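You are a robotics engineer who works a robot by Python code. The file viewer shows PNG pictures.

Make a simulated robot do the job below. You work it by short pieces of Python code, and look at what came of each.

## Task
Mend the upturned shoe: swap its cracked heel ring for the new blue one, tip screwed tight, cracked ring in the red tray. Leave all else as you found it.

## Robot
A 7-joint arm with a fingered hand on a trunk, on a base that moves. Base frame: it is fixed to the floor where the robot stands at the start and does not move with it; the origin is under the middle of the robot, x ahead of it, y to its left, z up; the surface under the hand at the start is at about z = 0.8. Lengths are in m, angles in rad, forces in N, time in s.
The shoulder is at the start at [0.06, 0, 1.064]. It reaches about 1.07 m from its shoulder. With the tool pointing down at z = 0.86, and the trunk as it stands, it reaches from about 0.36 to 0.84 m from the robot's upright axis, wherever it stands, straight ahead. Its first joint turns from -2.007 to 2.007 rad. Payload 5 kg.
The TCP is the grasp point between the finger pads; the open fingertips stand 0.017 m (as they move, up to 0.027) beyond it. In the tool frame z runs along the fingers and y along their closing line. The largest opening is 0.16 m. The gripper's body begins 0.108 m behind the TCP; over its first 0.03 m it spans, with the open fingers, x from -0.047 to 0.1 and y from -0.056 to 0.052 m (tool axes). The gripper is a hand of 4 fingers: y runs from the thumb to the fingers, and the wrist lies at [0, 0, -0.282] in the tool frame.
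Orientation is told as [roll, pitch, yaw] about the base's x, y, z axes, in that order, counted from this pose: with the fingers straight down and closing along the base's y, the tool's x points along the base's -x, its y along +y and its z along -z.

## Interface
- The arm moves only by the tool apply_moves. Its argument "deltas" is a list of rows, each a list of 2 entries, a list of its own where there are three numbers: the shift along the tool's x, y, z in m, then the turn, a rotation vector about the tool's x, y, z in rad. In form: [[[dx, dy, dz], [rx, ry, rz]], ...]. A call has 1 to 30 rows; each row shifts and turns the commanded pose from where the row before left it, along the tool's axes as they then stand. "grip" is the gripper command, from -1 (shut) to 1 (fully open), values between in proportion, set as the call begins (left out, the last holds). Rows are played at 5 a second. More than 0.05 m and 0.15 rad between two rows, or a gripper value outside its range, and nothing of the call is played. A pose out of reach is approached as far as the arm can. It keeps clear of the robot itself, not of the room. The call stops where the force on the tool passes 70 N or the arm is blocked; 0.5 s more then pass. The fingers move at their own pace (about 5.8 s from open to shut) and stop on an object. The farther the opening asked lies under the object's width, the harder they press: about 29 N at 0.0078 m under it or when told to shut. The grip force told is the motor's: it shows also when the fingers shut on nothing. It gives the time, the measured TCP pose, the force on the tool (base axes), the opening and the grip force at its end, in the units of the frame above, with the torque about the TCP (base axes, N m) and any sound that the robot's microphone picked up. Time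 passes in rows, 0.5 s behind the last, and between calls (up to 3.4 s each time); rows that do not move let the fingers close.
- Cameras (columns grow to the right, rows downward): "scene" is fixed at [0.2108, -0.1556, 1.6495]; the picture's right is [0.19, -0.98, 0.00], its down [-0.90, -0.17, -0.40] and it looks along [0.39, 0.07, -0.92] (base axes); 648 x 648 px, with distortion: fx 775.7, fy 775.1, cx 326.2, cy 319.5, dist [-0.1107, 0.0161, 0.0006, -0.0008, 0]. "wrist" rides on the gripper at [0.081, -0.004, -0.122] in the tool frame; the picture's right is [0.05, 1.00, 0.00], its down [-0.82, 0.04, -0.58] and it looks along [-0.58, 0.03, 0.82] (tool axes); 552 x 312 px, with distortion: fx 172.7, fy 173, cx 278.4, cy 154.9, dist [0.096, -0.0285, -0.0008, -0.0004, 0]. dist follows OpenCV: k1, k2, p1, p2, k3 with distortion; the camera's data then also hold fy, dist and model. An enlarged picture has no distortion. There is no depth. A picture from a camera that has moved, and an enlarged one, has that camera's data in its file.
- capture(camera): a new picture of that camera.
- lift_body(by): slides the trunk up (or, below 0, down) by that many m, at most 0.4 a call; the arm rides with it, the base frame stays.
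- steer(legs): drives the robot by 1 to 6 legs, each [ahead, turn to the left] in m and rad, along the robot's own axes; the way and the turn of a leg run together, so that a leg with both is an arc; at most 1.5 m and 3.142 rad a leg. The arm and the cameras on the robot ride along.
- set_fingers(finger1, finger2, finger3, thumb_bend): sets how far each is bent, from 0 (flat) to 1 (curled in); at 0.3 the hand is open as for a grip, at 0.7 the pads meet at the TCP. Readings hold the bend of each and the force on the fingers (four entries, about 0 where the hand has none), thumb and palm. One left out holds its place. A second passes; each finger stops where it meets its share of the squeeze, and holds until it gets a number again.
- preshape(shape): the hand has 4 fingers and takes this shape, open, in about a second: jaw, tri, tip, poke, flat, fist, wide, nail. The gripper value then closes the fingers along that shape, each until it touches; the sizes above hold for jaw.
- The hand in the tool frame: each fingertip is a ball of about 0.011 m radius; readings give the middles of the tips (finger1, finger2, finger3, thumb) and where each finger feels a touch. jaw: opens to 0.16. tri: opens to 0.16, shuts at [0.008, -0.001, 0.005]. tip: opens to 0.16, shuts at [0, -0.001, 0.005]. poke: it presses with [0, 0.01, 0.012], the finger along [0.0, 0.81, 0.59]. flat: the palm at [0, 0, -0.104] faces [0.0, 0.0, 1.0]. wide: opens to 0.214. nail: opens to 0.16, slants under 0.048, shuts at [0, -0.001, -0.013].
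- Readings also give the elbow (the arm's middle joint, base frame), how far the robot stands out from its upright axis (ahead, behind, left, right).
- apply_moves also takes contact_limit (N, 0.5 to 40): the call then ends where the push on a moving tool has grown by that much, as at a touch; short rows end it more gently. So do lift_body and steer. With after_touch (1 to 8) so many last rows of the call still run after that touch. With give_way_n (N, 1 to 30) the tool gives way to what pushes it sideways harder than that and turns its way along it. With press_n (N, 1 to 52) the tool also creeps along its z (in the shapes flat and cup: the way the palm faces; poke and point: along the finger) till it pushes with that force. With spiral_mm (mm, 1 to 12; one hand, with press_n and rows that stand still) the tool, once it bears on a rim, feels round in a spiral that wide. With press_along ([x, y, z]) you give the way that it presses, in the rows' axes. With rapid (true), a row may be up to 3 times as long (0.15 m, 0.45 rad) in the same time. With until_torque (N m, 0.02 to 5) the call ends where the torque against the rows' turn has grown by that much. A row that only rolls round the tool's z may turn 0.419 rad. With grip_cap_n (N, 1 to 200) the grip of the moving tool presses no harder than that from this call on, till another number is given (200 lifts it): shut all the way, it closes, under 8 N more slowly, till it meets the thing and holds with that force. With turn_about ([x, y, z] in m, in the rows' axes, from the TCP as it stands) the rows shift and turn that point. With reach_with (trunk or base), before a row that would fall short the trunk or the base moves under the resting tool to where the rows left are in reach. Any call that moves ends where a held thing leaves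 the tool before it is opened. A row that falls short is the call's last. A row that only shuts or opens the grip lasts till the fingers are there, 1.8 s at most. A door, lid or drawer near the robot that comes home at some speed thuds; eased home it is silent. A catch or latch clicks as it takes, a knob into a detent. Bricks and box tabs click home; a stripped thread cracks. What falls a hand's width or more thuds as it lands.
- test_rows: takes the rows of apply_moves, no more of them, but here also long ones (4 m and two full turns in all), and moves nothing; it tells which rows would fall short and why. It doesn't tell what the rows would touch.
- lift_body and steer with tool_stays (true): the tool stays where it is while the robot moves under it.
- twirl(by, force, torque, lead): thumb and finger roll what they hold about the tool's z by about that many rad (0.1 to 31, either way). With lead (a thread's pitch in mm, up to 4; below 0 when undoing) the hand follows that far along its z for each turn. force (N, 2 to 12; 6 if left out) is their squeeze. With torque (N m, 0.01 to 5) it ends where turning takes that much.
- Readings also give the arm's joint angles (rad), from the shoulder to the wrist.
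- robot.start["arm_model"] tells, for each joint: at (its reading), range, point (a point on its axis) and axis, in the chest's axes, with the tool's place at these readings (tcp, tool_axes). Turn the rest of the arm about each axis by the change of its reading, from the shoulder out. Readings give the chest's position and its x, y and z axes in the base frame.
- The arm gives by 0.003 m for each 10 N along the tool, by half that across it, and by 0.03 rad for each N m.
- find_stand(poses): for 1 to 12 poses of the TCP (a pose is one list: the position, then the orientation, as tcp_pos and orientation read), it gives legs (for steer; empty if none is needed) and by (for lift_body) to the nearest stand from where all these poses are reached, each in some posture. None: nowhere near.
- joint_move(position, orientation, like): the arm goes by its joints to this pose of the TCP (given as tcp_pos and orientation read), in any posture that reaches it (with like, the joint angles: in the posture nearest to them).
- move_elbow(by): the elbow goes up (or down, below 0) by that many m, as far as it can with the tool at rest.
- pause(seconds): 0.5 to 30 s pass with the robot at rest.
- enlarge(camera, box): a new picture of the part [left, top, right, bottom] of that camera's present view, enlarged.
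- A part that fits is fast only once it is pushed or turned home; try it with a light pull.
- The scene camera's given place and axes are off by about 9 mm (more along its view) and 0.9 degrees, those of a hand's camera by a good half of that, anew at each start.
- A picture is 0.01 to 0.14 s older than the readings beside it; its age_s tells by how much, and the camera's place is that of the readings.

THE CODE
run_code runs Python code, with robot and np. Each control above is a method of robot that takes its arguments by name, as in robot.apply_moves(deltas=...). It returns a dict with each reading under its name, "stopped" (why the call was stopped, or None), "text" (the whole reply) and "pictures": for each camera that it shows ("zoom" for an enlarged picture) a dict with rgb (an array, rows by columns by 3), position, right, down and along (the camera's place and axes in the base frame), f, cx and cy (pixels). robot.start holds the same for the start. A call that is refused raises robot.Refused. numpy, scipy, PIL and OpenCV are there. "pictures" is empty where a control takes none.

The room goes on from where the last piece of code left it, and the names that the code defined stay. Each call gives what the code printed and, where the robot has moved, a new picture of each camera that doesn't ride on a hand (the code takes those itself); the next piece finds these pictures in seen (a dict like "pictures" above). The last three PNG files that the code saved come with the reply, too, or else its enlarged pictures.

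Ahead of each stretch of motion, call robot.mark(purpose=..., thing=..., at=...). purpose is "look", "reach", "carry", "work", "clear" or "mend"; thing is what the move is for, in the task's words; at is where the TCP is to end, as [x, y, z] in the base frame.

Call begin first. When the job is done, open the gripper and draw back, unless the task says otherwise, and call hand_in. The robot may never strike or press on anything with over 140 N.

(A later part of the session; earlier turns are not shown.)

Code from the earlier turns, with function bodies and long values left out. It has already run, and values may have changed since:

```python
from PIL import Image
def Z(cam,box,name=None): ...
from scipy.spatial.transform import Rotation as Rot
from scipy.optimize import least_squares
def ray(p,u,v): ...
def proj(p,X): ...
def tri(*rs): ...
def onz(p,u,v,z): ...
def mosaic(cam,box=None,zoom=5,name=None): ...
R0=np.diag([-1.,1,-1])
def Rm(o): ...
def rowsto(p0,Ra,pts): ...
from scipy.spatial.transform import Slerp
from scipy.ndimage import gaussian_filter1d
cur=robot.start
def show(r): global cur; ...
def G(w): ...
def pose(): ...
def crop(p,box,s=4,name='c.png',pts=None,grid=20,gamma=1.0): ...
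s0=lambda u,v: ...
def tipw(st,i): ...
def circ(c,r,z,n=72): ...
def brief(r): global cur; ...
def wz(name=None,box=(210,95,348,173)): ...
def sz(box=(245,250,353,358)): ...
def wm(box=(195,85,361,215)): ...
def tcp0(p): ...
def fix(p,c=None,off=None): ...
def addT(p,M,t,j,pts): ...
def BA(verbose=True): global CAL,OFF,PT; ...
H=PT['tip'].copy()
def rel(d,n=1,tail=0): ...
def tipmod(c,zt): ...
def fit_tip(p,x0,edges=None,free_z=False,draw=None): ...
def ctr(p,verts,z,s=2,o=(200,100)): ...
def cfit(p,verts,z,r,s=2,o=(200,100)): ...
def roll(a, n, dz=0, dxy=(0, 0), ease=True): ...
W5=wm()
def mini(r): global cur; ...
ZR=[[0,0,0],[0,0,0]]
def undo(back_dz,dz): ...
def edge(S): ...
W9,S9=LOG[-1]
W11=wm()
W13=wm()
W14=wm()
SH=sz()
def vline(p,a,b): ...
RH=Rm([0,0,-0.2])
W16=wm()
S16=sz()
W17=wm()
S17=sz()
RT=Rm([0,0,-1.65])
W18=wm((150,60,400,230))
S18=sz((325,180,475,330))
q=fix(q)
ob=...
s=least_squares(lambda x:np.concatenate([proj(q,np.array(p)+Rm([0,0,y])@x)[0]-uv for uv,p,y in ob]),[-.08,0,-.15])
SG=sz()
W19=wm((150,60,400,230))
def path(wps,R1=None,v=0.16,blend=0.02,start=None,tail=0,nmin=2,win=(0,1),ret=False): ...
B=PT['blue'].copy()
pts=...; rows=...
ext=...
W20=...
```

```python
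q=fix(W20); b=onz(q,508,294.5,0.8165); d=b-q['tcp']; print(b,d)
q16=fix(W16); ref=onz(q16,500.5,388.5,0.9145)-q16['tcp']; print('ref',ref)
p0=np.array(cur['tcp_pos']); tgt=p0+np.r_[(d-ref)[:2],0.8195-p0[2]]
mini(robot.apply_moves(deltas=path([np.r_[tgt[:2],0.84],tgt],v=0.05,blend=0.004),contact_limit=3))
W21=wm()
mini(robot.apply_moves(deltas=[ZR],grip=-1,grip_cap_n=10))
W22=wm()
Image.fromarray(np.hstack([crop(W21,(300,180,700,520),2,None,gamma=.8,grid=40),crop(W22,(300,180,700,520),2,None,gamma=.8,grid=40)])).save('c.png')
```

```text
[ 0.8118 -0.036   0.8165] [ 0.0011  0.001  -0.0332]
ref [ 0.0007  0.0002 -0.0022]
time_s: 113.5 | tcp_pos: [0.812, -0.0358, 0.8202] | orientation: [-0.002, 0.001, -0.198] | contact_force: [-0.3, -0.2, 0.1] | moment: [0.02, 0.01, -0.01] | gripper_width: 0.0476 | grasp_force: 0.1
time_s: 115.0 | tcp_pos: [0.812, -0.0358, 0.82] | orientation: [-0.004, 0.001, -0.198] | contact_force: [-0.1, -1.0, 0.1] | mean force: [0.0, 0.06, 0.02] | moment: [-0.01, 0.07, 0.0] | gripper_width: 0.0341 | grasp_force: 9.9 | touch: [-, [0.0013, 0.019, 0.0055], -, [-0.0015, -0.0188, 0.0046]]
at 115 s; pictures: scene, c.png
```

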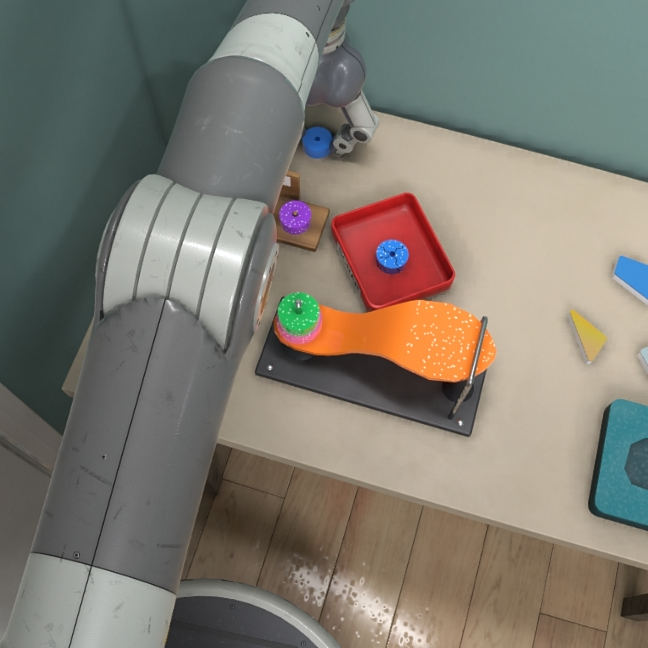

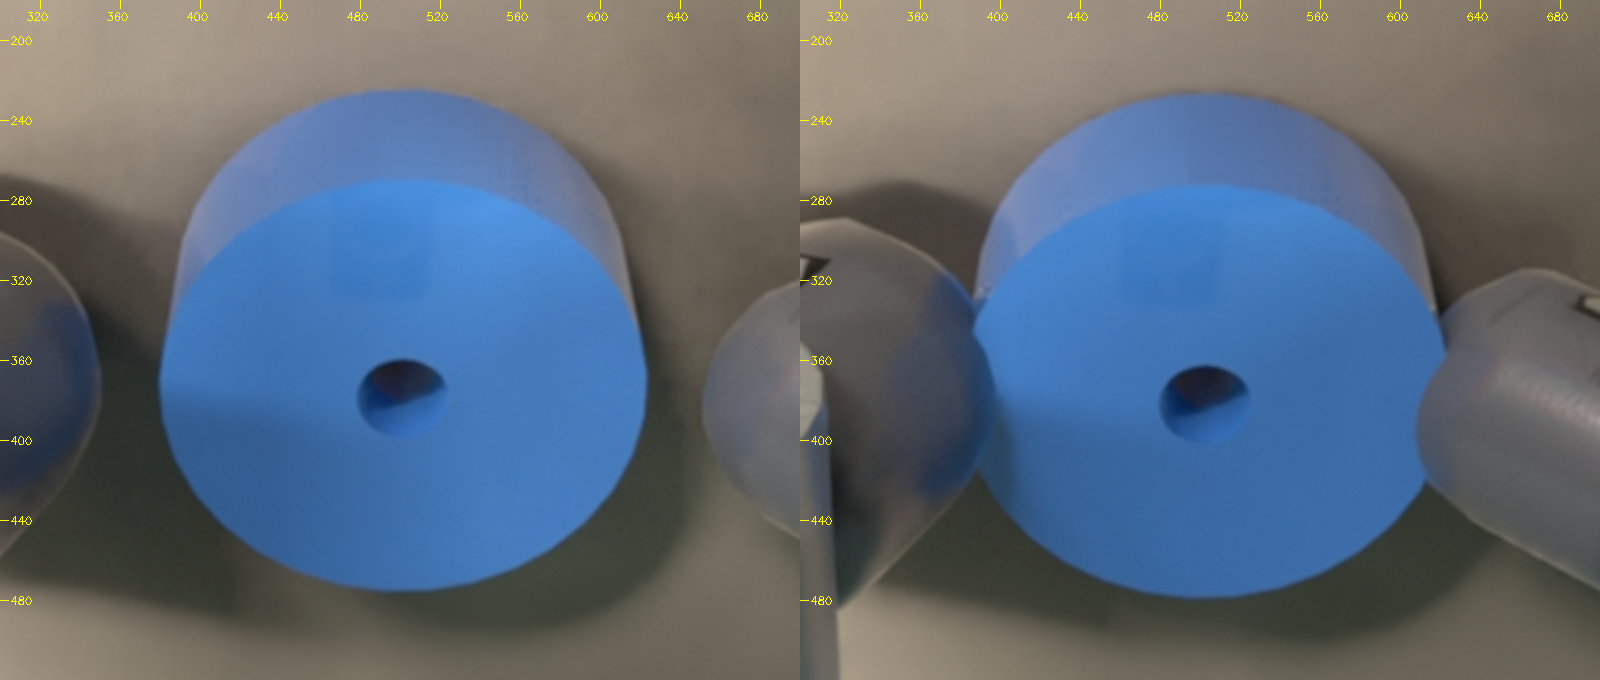

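```python
robot.mark(purpose='carry',thing='new blue ring',at=[0.5356,-0.0705,0.917])
mini(robot.apply_moves(deltas=path([(0.811,-0.036,0.925),(0.62,-0.06,0.972),(0.5356,-0.0705,0.975),(0.5356,-0.0705,0.951)],RH,v=0.17,blend=0.016,start=fix(W22)['tcp'])))
W23=wm(); S23=sz(); print(fix(W23)['tcp'])
Image.fromarray(np.hstack([crop(W17,(300,80,700,500),2,None,gamma=.8,grid=40),crop(W23,(300,80,700,500),2,None,gamma=.8,grid=40)])).save('c.png')
Image.fromarray(np.hstack([crop(S17,(120,100,520,600),2,None,gamma=.8,grid=40),crop(S23,(120,100,520,600),2,None,gamma=.8,grid=40)])).save('d.png')
```

```text
time_s: 119.2 | tcp_pos: [0.5351, -0.073, 0.9503] | orientation: [-0.004, 0.001, -0.198] | contact_force: [0.3, -0.1, -0.8] | moment: [0.01, -0.08, -0.05] | gripper_width: 0.0341 | grasp_force: 9.7 | touch: [-, [0.0008, 0.0187, 0.0063], -, [-0.0021, -0.019, 0.0035]]
[ 0.5344 -0.0728  0.9501]
at 119 s; pictures: scene, c.png, d.png
```

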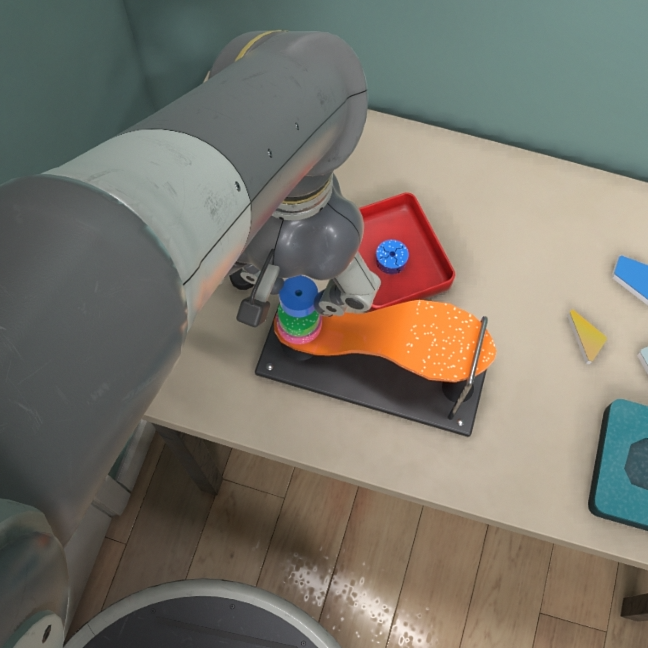

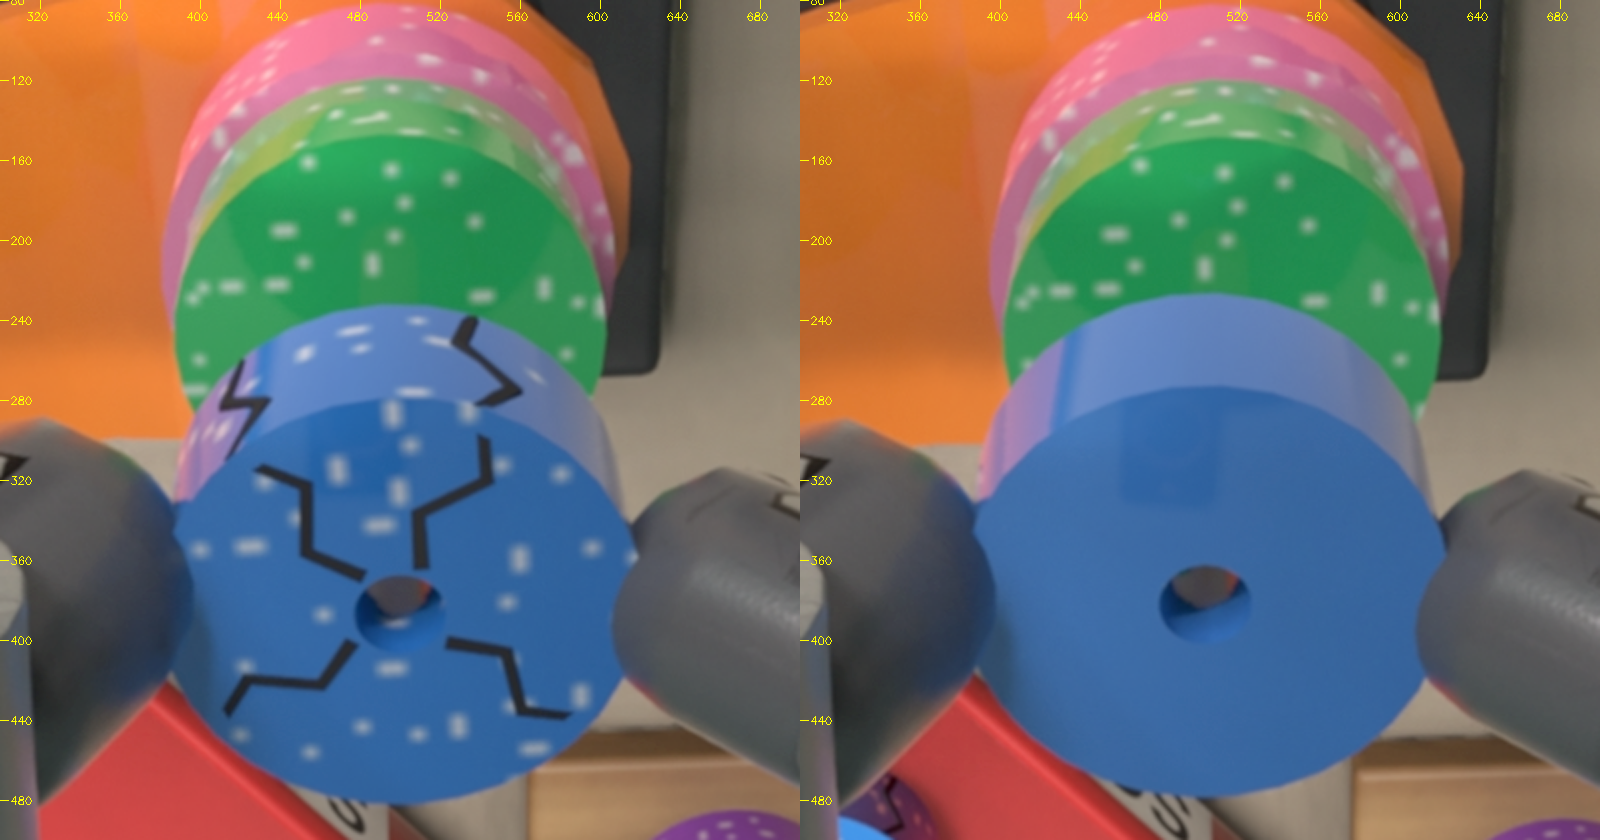

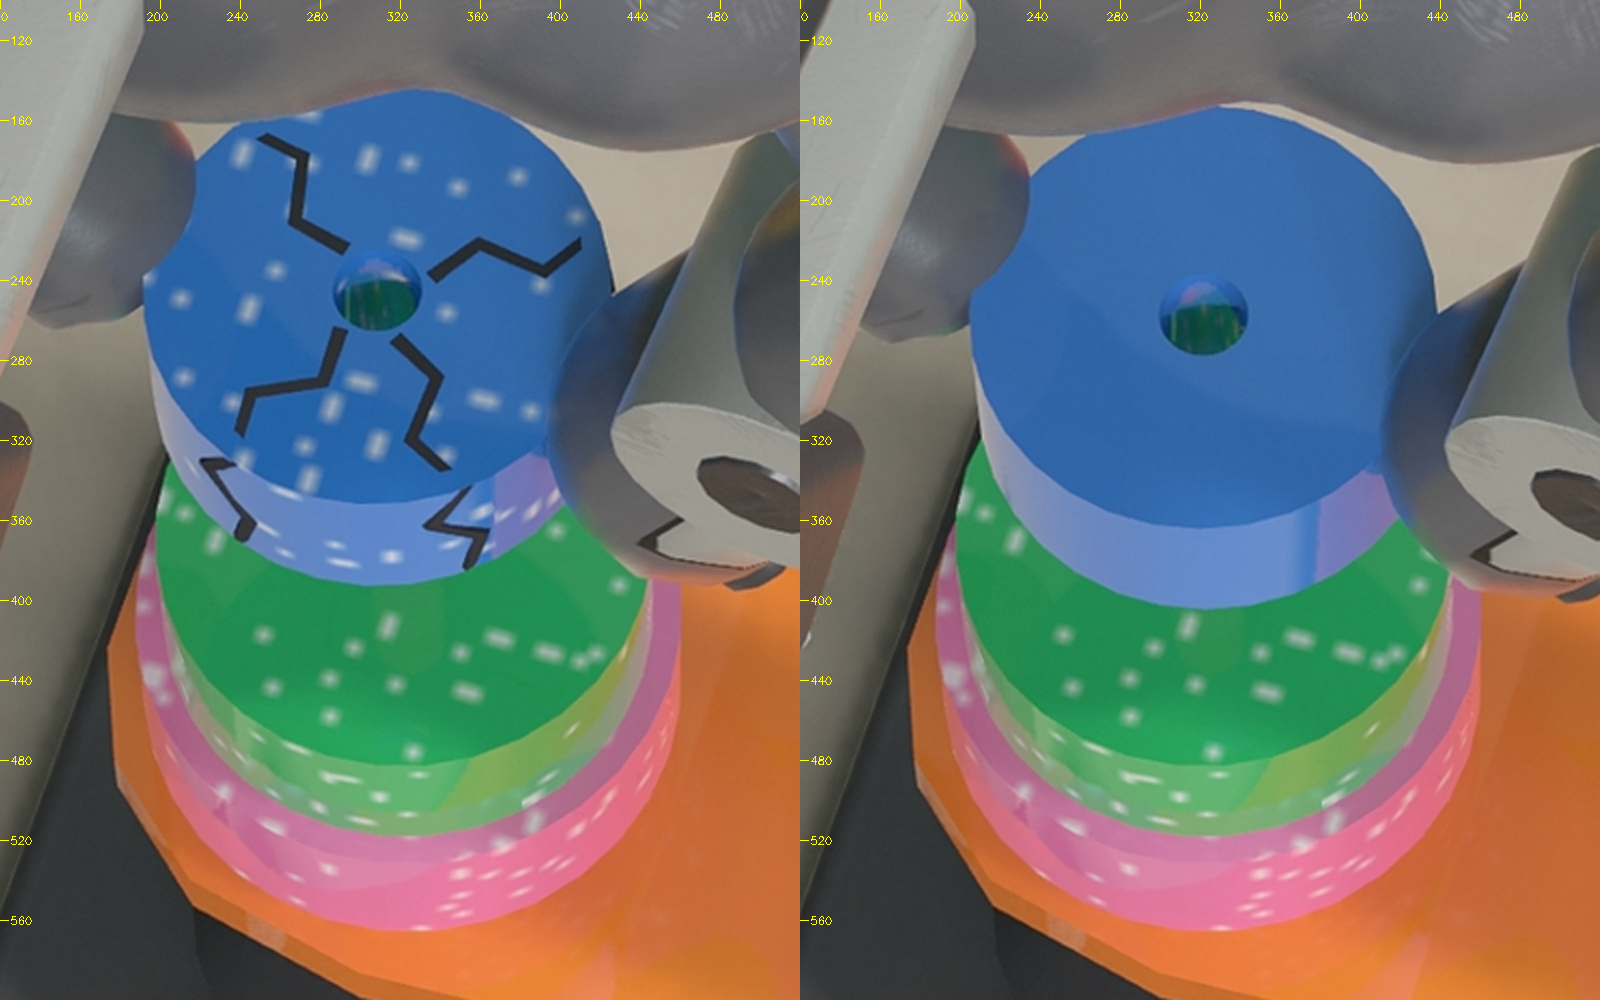

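```python
qs=fix(S23); q=fix(W23)
zr_=q['tcp'][2]-0.0032
STUD=onz(qs,318.5,306.5,0.9235); print('stud',STUD,onz(qs,320,329,0.9145))
e1=(STUD-onz(qs,322,257,zr_))[:2]
e2=(onz(q16,499.3,419.5,0.9235)-onz(q,502.5,382,zr_))[:2]
print(e1,e2)
e=0.65*e1+0.35*e2
if np.linalg.norm(e1-e2)<0.0015:
    mini(robot.apply_moves(deltas=rel((e[0],e[1],-0.003),2)+rel((0,0,-0.010),5)+rel((0,0,-0.015),5)+rel((0,0,-0.007),4),contact_limit=3))
    W24=wm(); S24=sz(); print(fix(W24)['tcp'])
    Image.fromarray(np.hstack([crop(W16,(300,80,700,500),2,None,gamma=.8,grid=40),crop(W24,(300,80,700,500),2,None,gamma=.8,grid=40)])).save('c.png')
    Image.fromarray(np.hstack([crop(S16,(120,100,520,600),2,None,gamma=.8,grid=40),crop(S24,(120,100,520,600),2,None,gamma=.8,grid=40)])).save('d.png')
```

```text
stud [ 0.5359 -0.0704  0.9235] [ 0.5358 -0.0705  0.9145]
[0.0017 0.0014] [0.0012 0.0023]
time_s: 121.8 | tcp_pos: [0.5368, -0.0701, 0.9314] | orientation: [-0.004, 0.001, -0.198] | contact_force: [0.3, -0.1, -0.6] | moment: [-0.02, -0.02, -0.02] | gripper_width: 0.0343 | grasp_force: 10.4 | touch: [-, [0.0017, 0.0189, 0.006], -, [-0.0012, -0.0188, 0.0041]] | stopped in row 11: the force on the tool changed by as much as was asked; the commanded pose now lies on the row's line, as far along as the tool got
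[ 0.5365 -0.0694  0.9313]
at 122 s; pictures: scene, c.png, d.png
```

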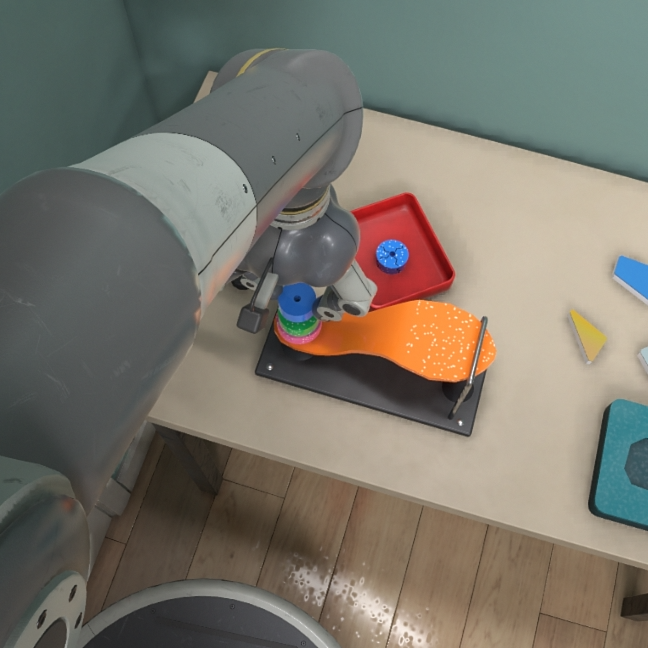

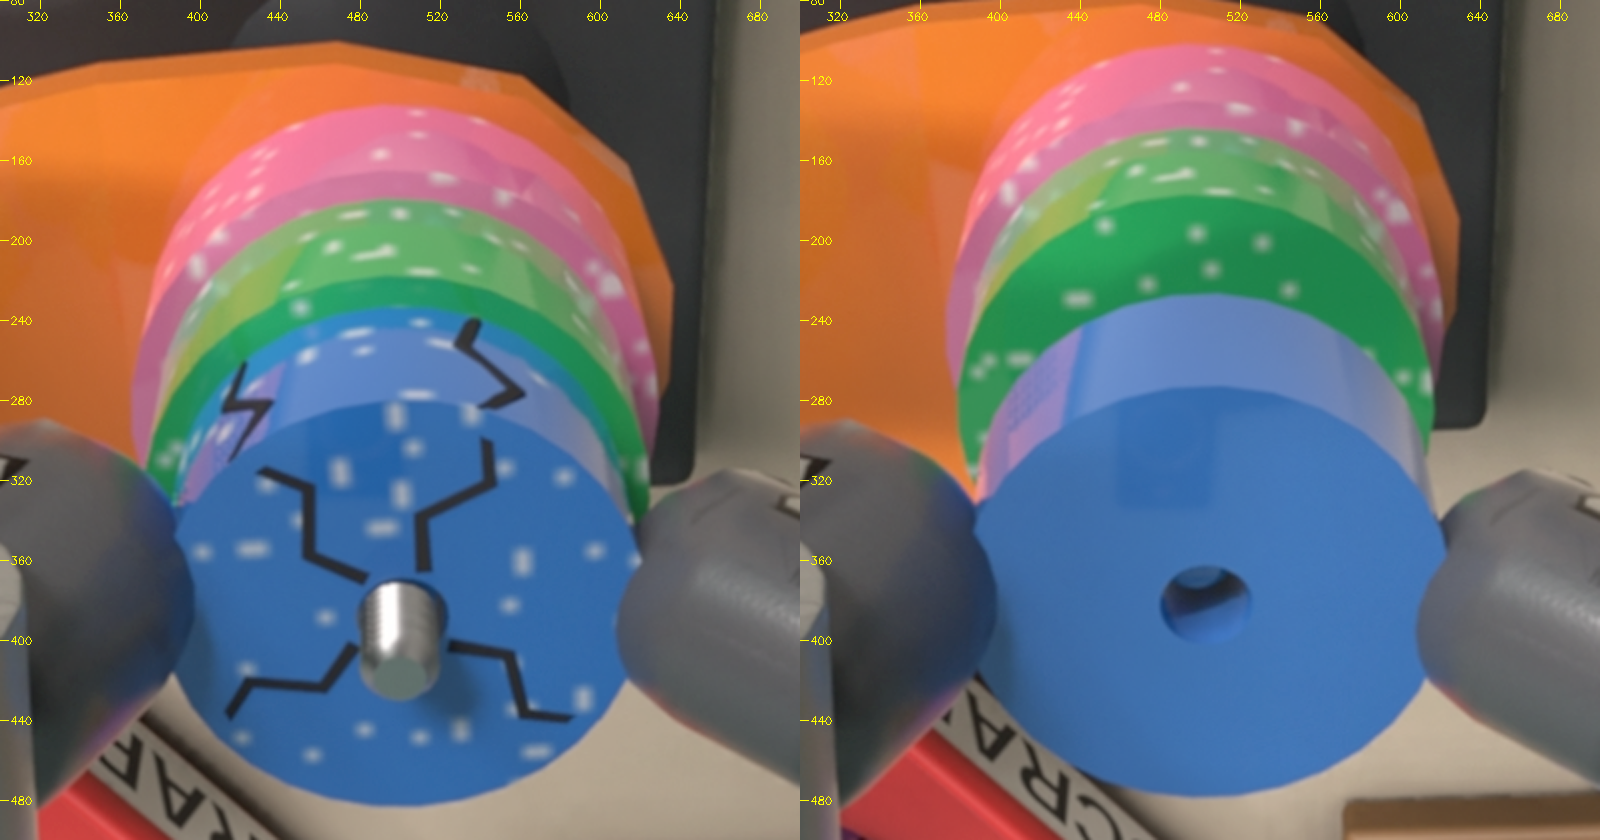

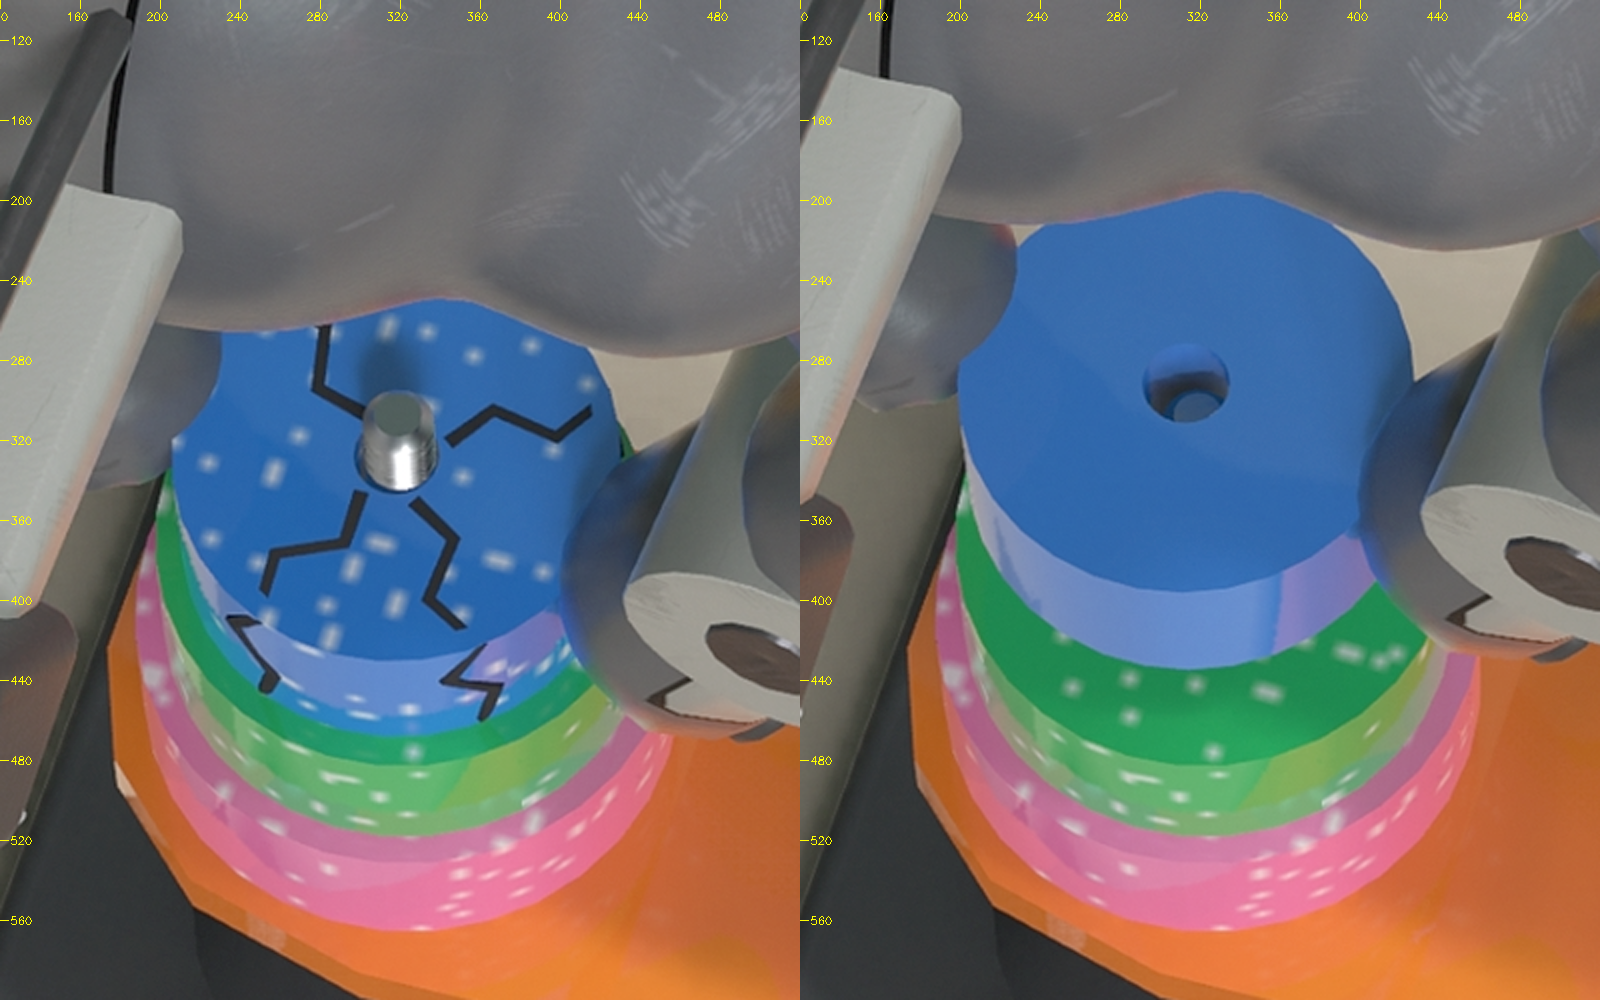

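```python
q=fix(W24); zr_=q['tcp'][2]-0.0032
e=(STUD-onz(qs,313,291,zr_))[:2]; print(e)
mini(robot.apply_moves(deltas=rel((e[0],e[1],-0.001),1)+rel((0,0,-0.010),5)+rel((0,0,-0.005),4),contact_limit=5))
W25=wm(); S25=sz(); print(fix(W25)['tcp'])
Image.fromarray(np.hstack([crop(W16,(300,80,700,500),2,None,gamma=.8,grid=40),crop(W25,(300,80,700,500),2,None,gamma=.8,grid=40)])).save('c.png')
Image.fromarray(np.hstack([crop(S16,(120,100,520,600),2,None,gamma=.8,grid=40),crop(S25,(120,100,520,600),2,None,gamma=.8,grid=40)])).save('d.png')
```

```text
[-0.0005 -0.001 ]
time_s: 124.1 | tcp_pos: [0.536, -0.0711, 0.9165] | orientation: [-0.002, 0.002, -0.198] | contact_force: [0.0, 0.0, 0.5] | moment: [0.01, 0.04, 0.01] | gripper_width: 0.0343 | grasp_force: 9.8 | touch: [-, [0.0012, 0.0191, 0.006], -, [-0.0011, -0.0191, 0.0042]]
[ 0.5362 -0.0709  0.9161]
at 124 s; pictures: scene, c.png, d.png
```

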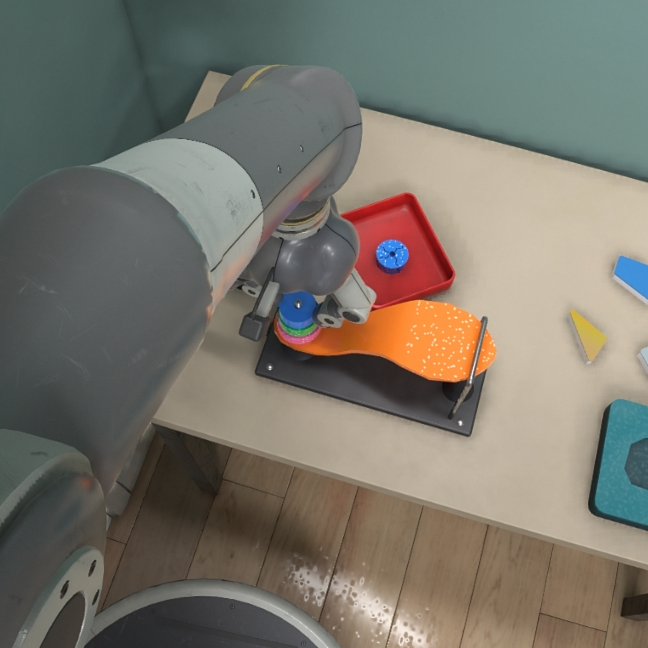

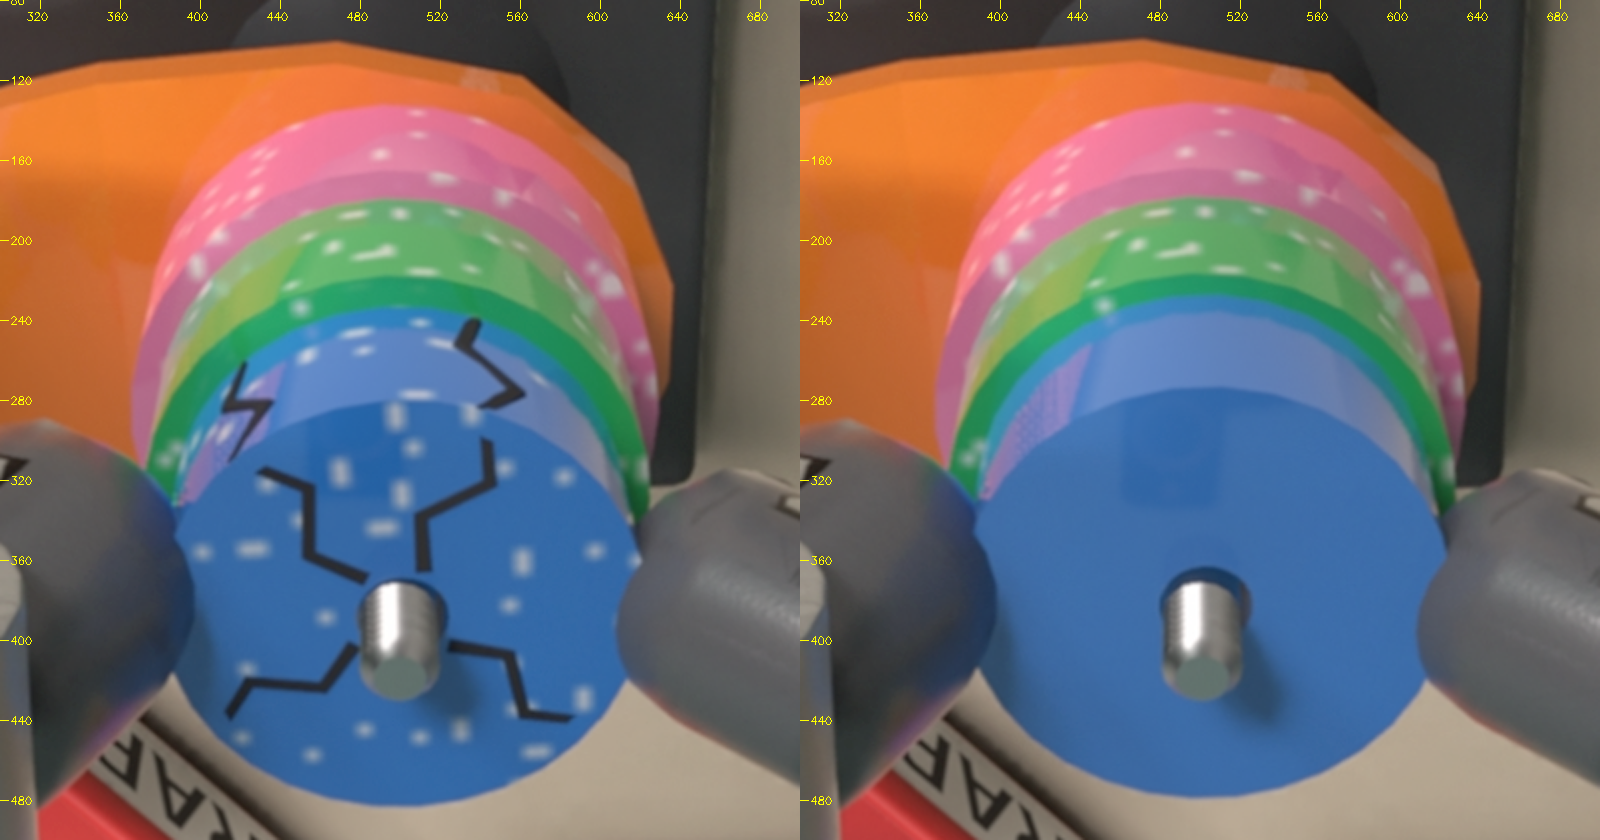

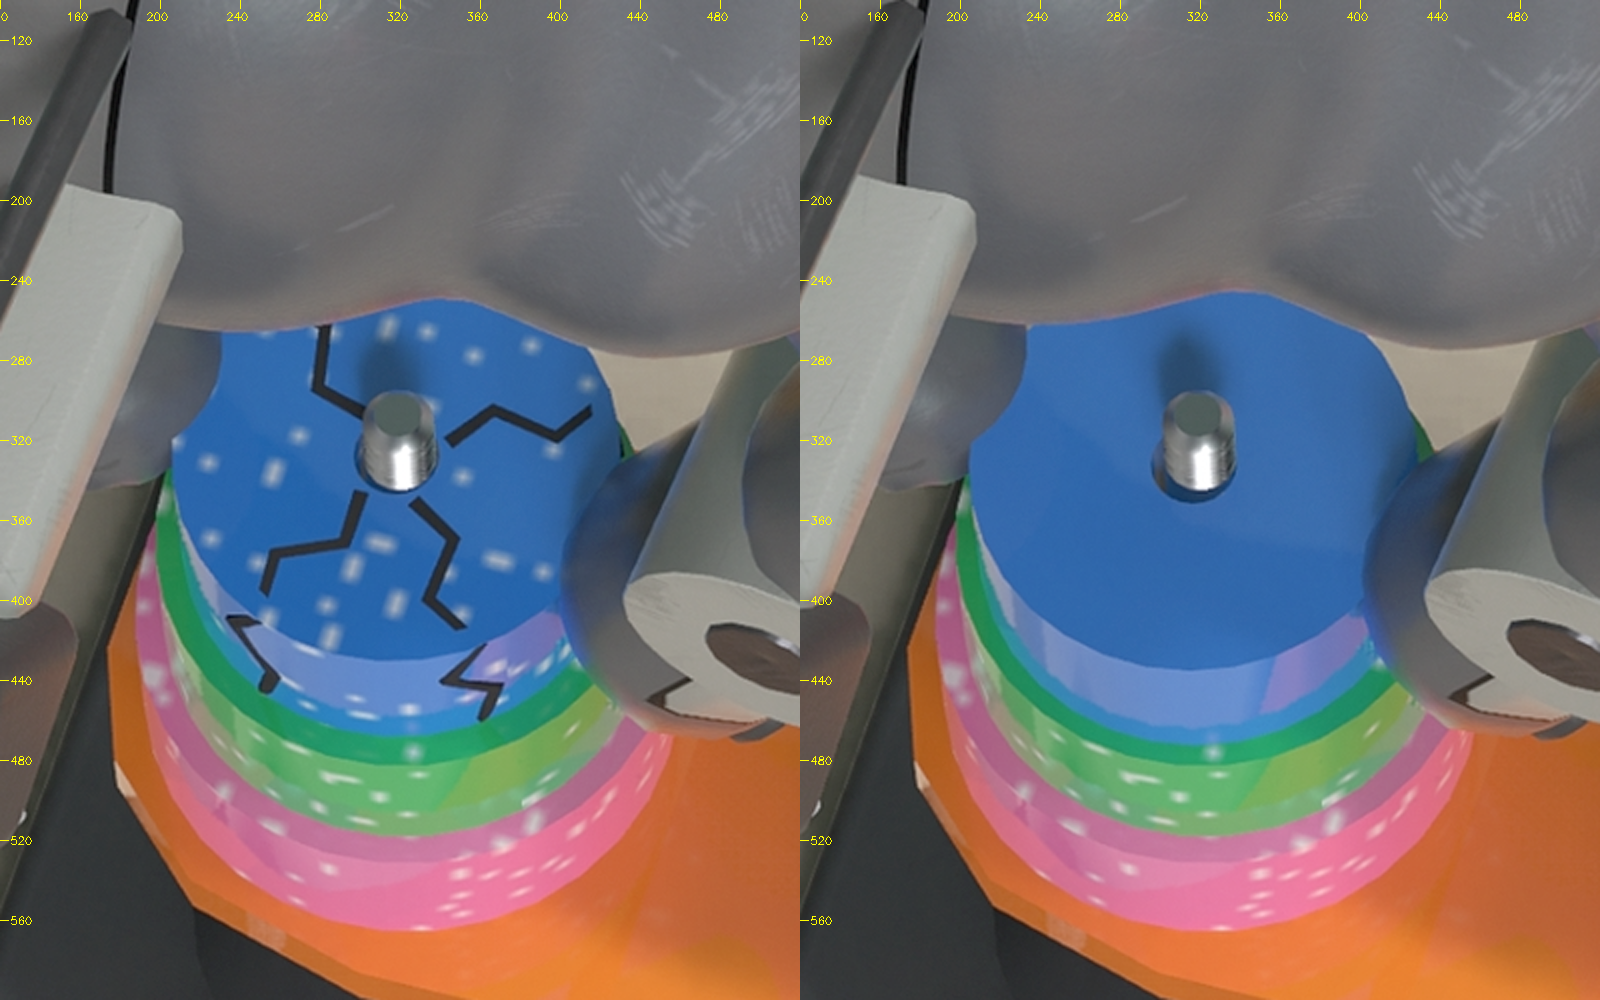

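```python
robot.mark(purpose='clear',thing='new blue ring',at=[0.536,-0.071,0.96])
mini(robot.apply_moves(deltas=[ZR],grip=G(0.052)))
S26=sz(); W26=wz()
robot.mark(purpose='reach',thing='heel tip',at=[0.6085,0.0138,0.818])
st_=0.5*(fix(W25)['tcp']+fix(W26)['tcp'])
mini(robot.apply_moves(deltas=path([(st_[0],st_[1],0.972),(0.6085,0.0145,0.962),(0.6085,0.0145,0.832)],R0,v=0.16,blend=0.014,start=st_)))
W27=wm(); S27=sz(); print(fix(W27)['tcp'])
Image.fromarray(np.hstack([crop(W14,(300,160,700,500),2,None,gamma=.6,grid=40),crop(W27,(300,160,700,500),2,None,gamma=.6,grid=40)])).save('c.png')
Image.fromarray(np.hstack([crop(SH,(160,200,500,600),2,None,gamma=.8,grid=40),crop(S27,(160,200,500,600),2,None,gamma=.8,grid=40)])).save('d.png')
```

```text
time_s: 125.6 | tcp_pos: [0.536, -0.0711, 0.9168] | orientation: [-0.002, 0.001, -0.198] | contact_force: [-0.4, 0.4, 0.2] | mean force: [0.09, 0.0, 0.18] | moment: [0.03, 0.02, 0.01] | gripper_width: 0.0522 | grasp_force: 0.1
time_s: 128.8 | tcp_pos: [0.6092, 0.016, 0.8324] | orientation: [0.003, -0.006, -0.003] | contact_force: [1.2, -0.3, -0.2] | moment: [-0.01, -0.01, 0.0] | gripper_width: 0.0523 | grasp_force: 0.1
[0.6088 0.0159 0.8328]
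at 129 s; pictures: scene, c.png, d.png
```

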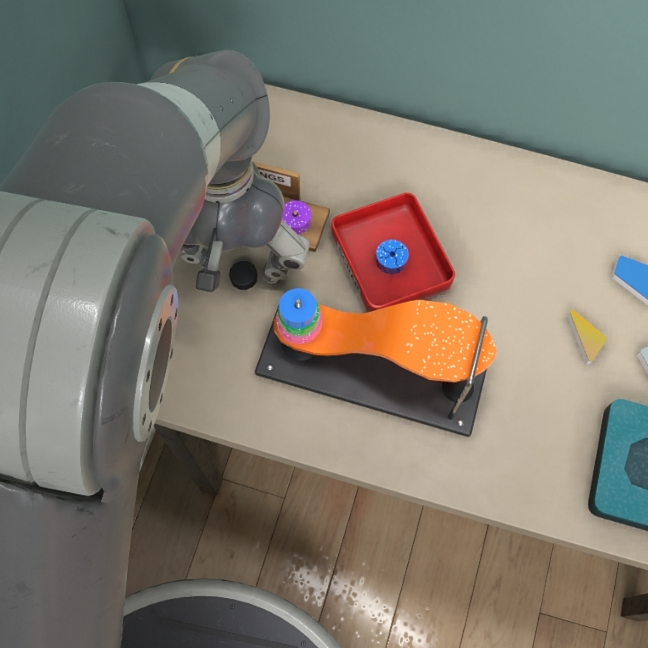

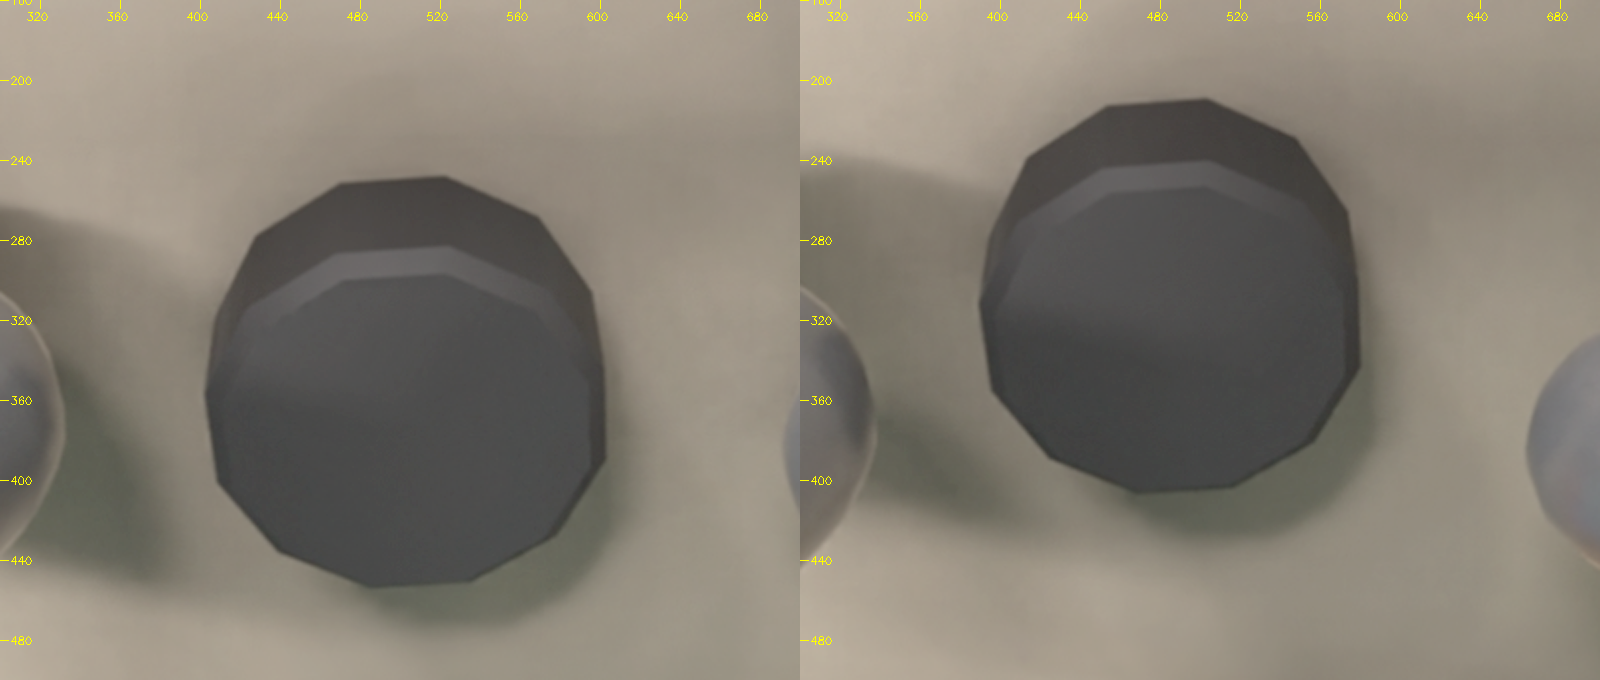

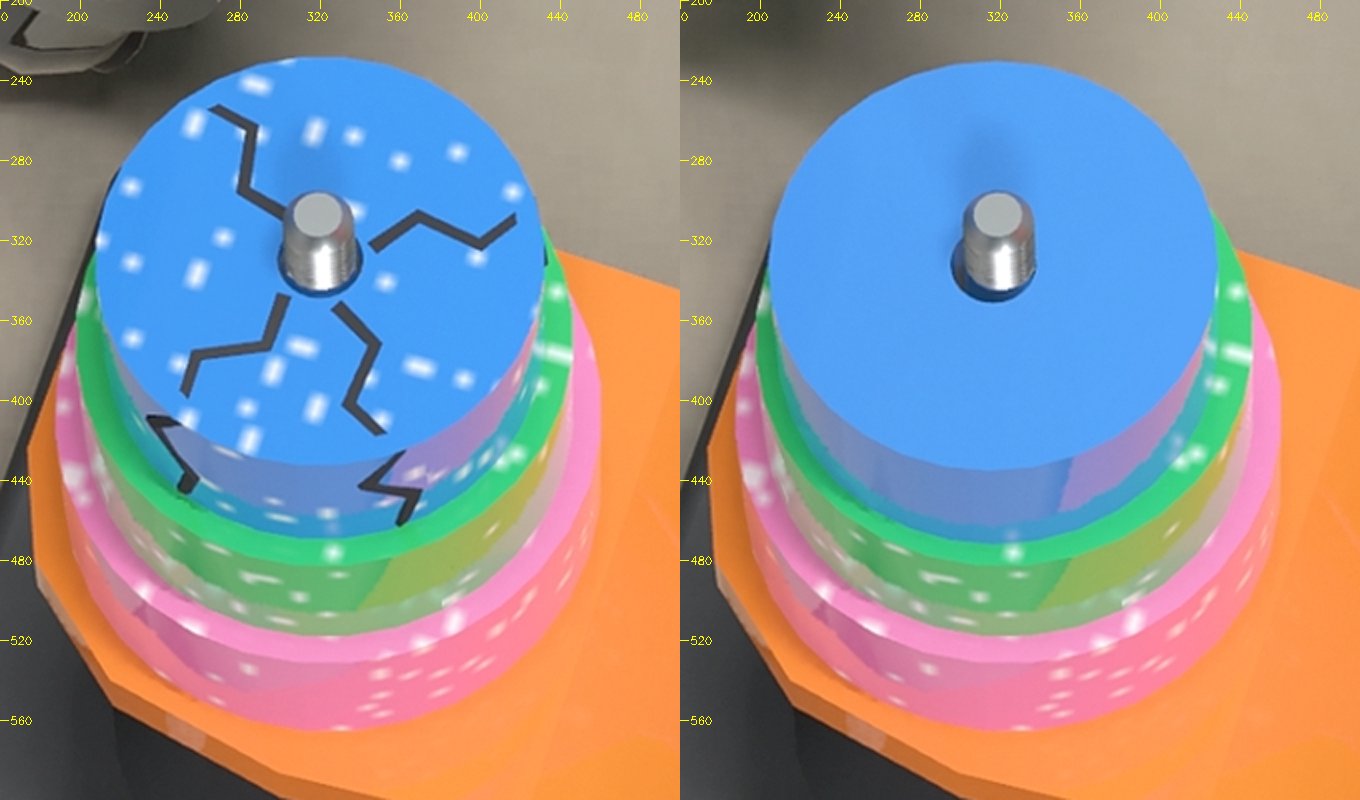

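```python
x,d=cfit(W27,[(1100-800,169),(1211-800,161),(1361-800,366),(1313-800,442),(1233-800,487),(1138-800,493),(1049-800,458),(992-800,391),(979-800,305)],0.8122,.016,o=(300,160)); print(x,d)
print(cfit(W5,[(537,392),(654,384),(814,602),(763,681),(675,728),(571,734),(476,698),(413,625)],H[2]-.0015,.016))
mini(robot.apply_moves(deltas=rel((d[0],d[1],-0.008),3)+rel((0,0,-0.008),6),grip=G(0.042),contact_limit=2.5))
W28=wm()
mini(robot.apply_moves(deltas=[ZR],grip=-1,grip_cap_n=8))
W29=wm()
Image.fromarray(np.hstack([crop(W13,(350,200,650,500),2,None,gamma=.6,grid=40),crop(W28,(350,200,650,500),2,None,gamma=.6,grid=40),crop(W29,(350,200,650,500),2,None,gamma=.6,grid=40)])).save('c.png')
```

```text
[0.6084 0.0135 0.0165] [-0.0004 -0.0024]
(array([ 0.5373, -0.0707,  0.0165]), array([0.0001, 0.0003]))
time_s: 131.2 | tcp_pos: [0.6082, 0.0133, 0.8186] | orientation: [0.001, -0.006, -0.003] | contact_force: [0.2, 0.4, 0.5] | moment: [-0.04, 0.02, 0.02] | gripper_width: 0.0438 | grasp_force: 0.1 | touch: [-, -, -, [0.0066, -0.0379, 0.0174]] | stopped in row 9: the force on the tool changed by as much as was asked; the commanded pose now lies on the row's line, as far along as the tool got
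time_s: 132.7 | tcp_pos: [0.6082, 0.0133, 0.8187] | orientation: [0.001, -0.006, -0.003] | contact_force: [-0.8, -1.6, 1.4] | mean force: [-0.2, -0.4, 0.82] | moment: [-0.01, -0.02, 0.02] | gripper_width: 0.0294 | grasp_force: 8.6 | touch: [-, [-0.0002, 0.0161, 0.0059], -, [0.0003, -0.0175, 0.0065]]
at 133 s; pictures: scene, c.png
```

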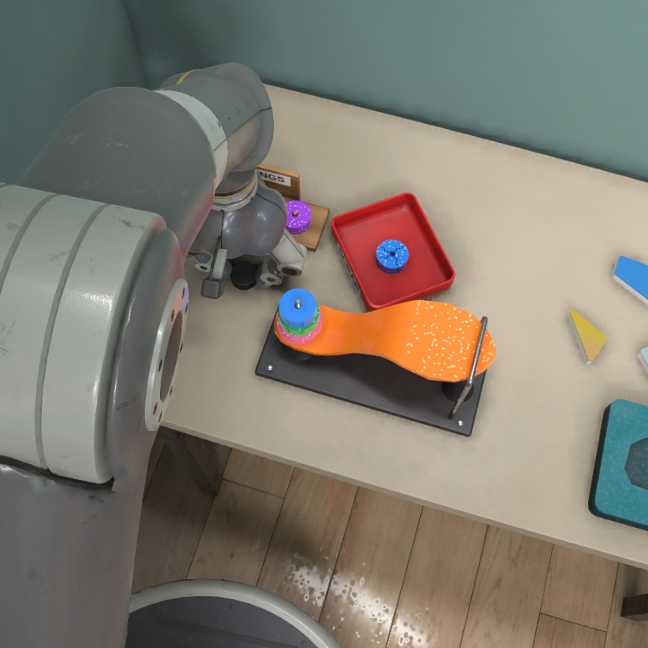

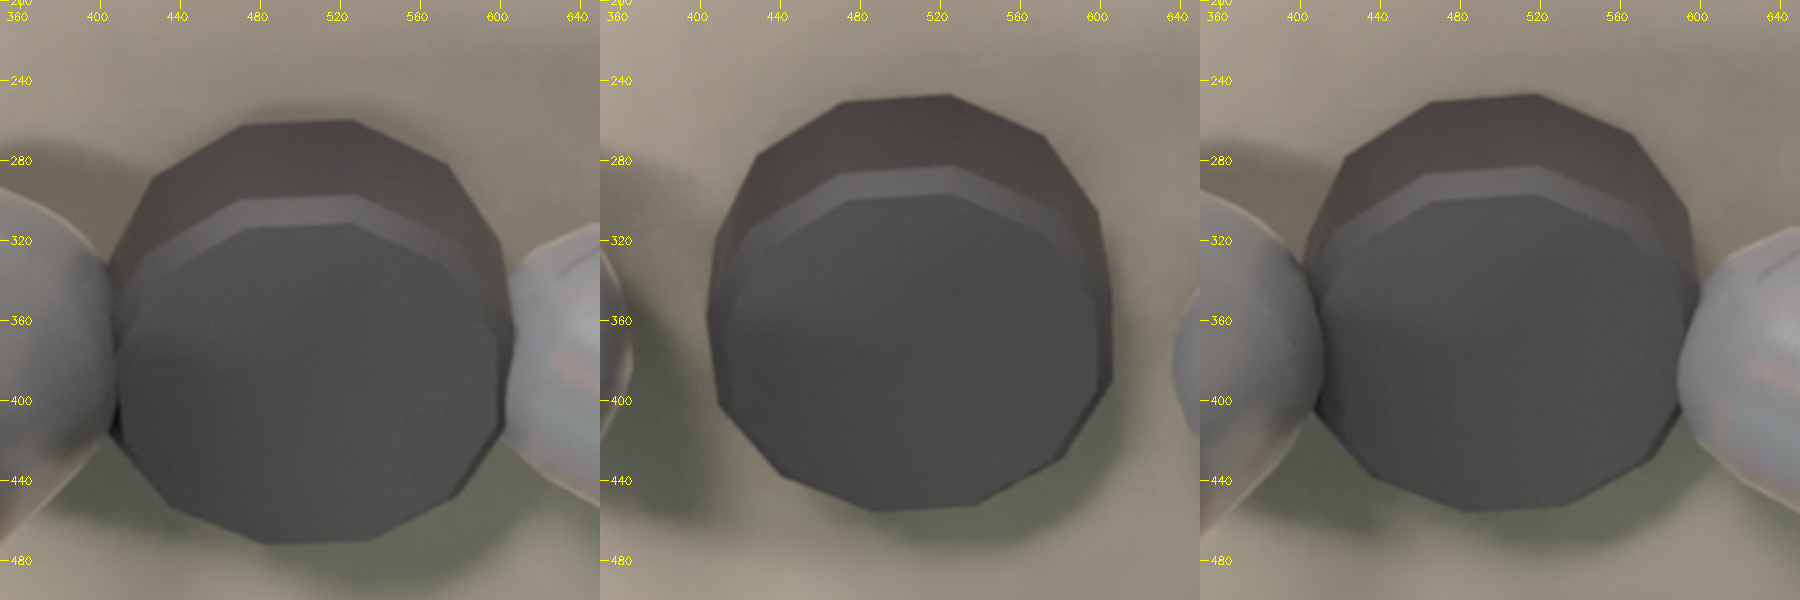

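```python
RS=Rm([0,0,1.047])
robot.mark(purpose='carry',thing='heel tip',at=[0.5362,-0.0704,0.936])
st_=0.5*(fix(W28)['tcp']+fix(W29)['tcp'])
mini(robot.apply_moves(deltas=path([(st_[0],st_[1],0.968),(0.5362,-0.0704,0.974),(0.5362,-0.0704,0.948)],RS,v=0.14,blend=0.014,start=st_,win=(0.15,0.9))))
W30=wm(); S30=sz(); print(fix(W30)['tcp'])
Image.fromarray(np.hstack([crop(W11,(300,80,700,500),2,None,gamma=.6,grid=40),crop(W30,(300,80,700,500),2,None,gamma=.6,grid=40)])).save('c.png')
Image.fromarray(np.hstack([crop(S9,(290,200,450,450),4,None,gamma=.5),crop(S30,(290,200,450,450),4,None,gamma=.5)])).save('d.png')
```

```text
time_s: 136.1 | tcp_pos: [0.5376, -0.0723, 0.9469] | orientation: [0.005, 0.001, 1.048] | contact_force: [-0.3, 0.7, -1.2] | moment: [-0.03, 0.01, 0.0] | gripper_width: 0.0294 | grasp_force: 8.2 | touch: [-, [0.0002, 0.0161, 0.0048], -, [-0.001, -0.0172, 0.0067]]
[ 0.537  -0.0728  0.9476]
at 136 s; pictures: scene, c.png, d.png
```

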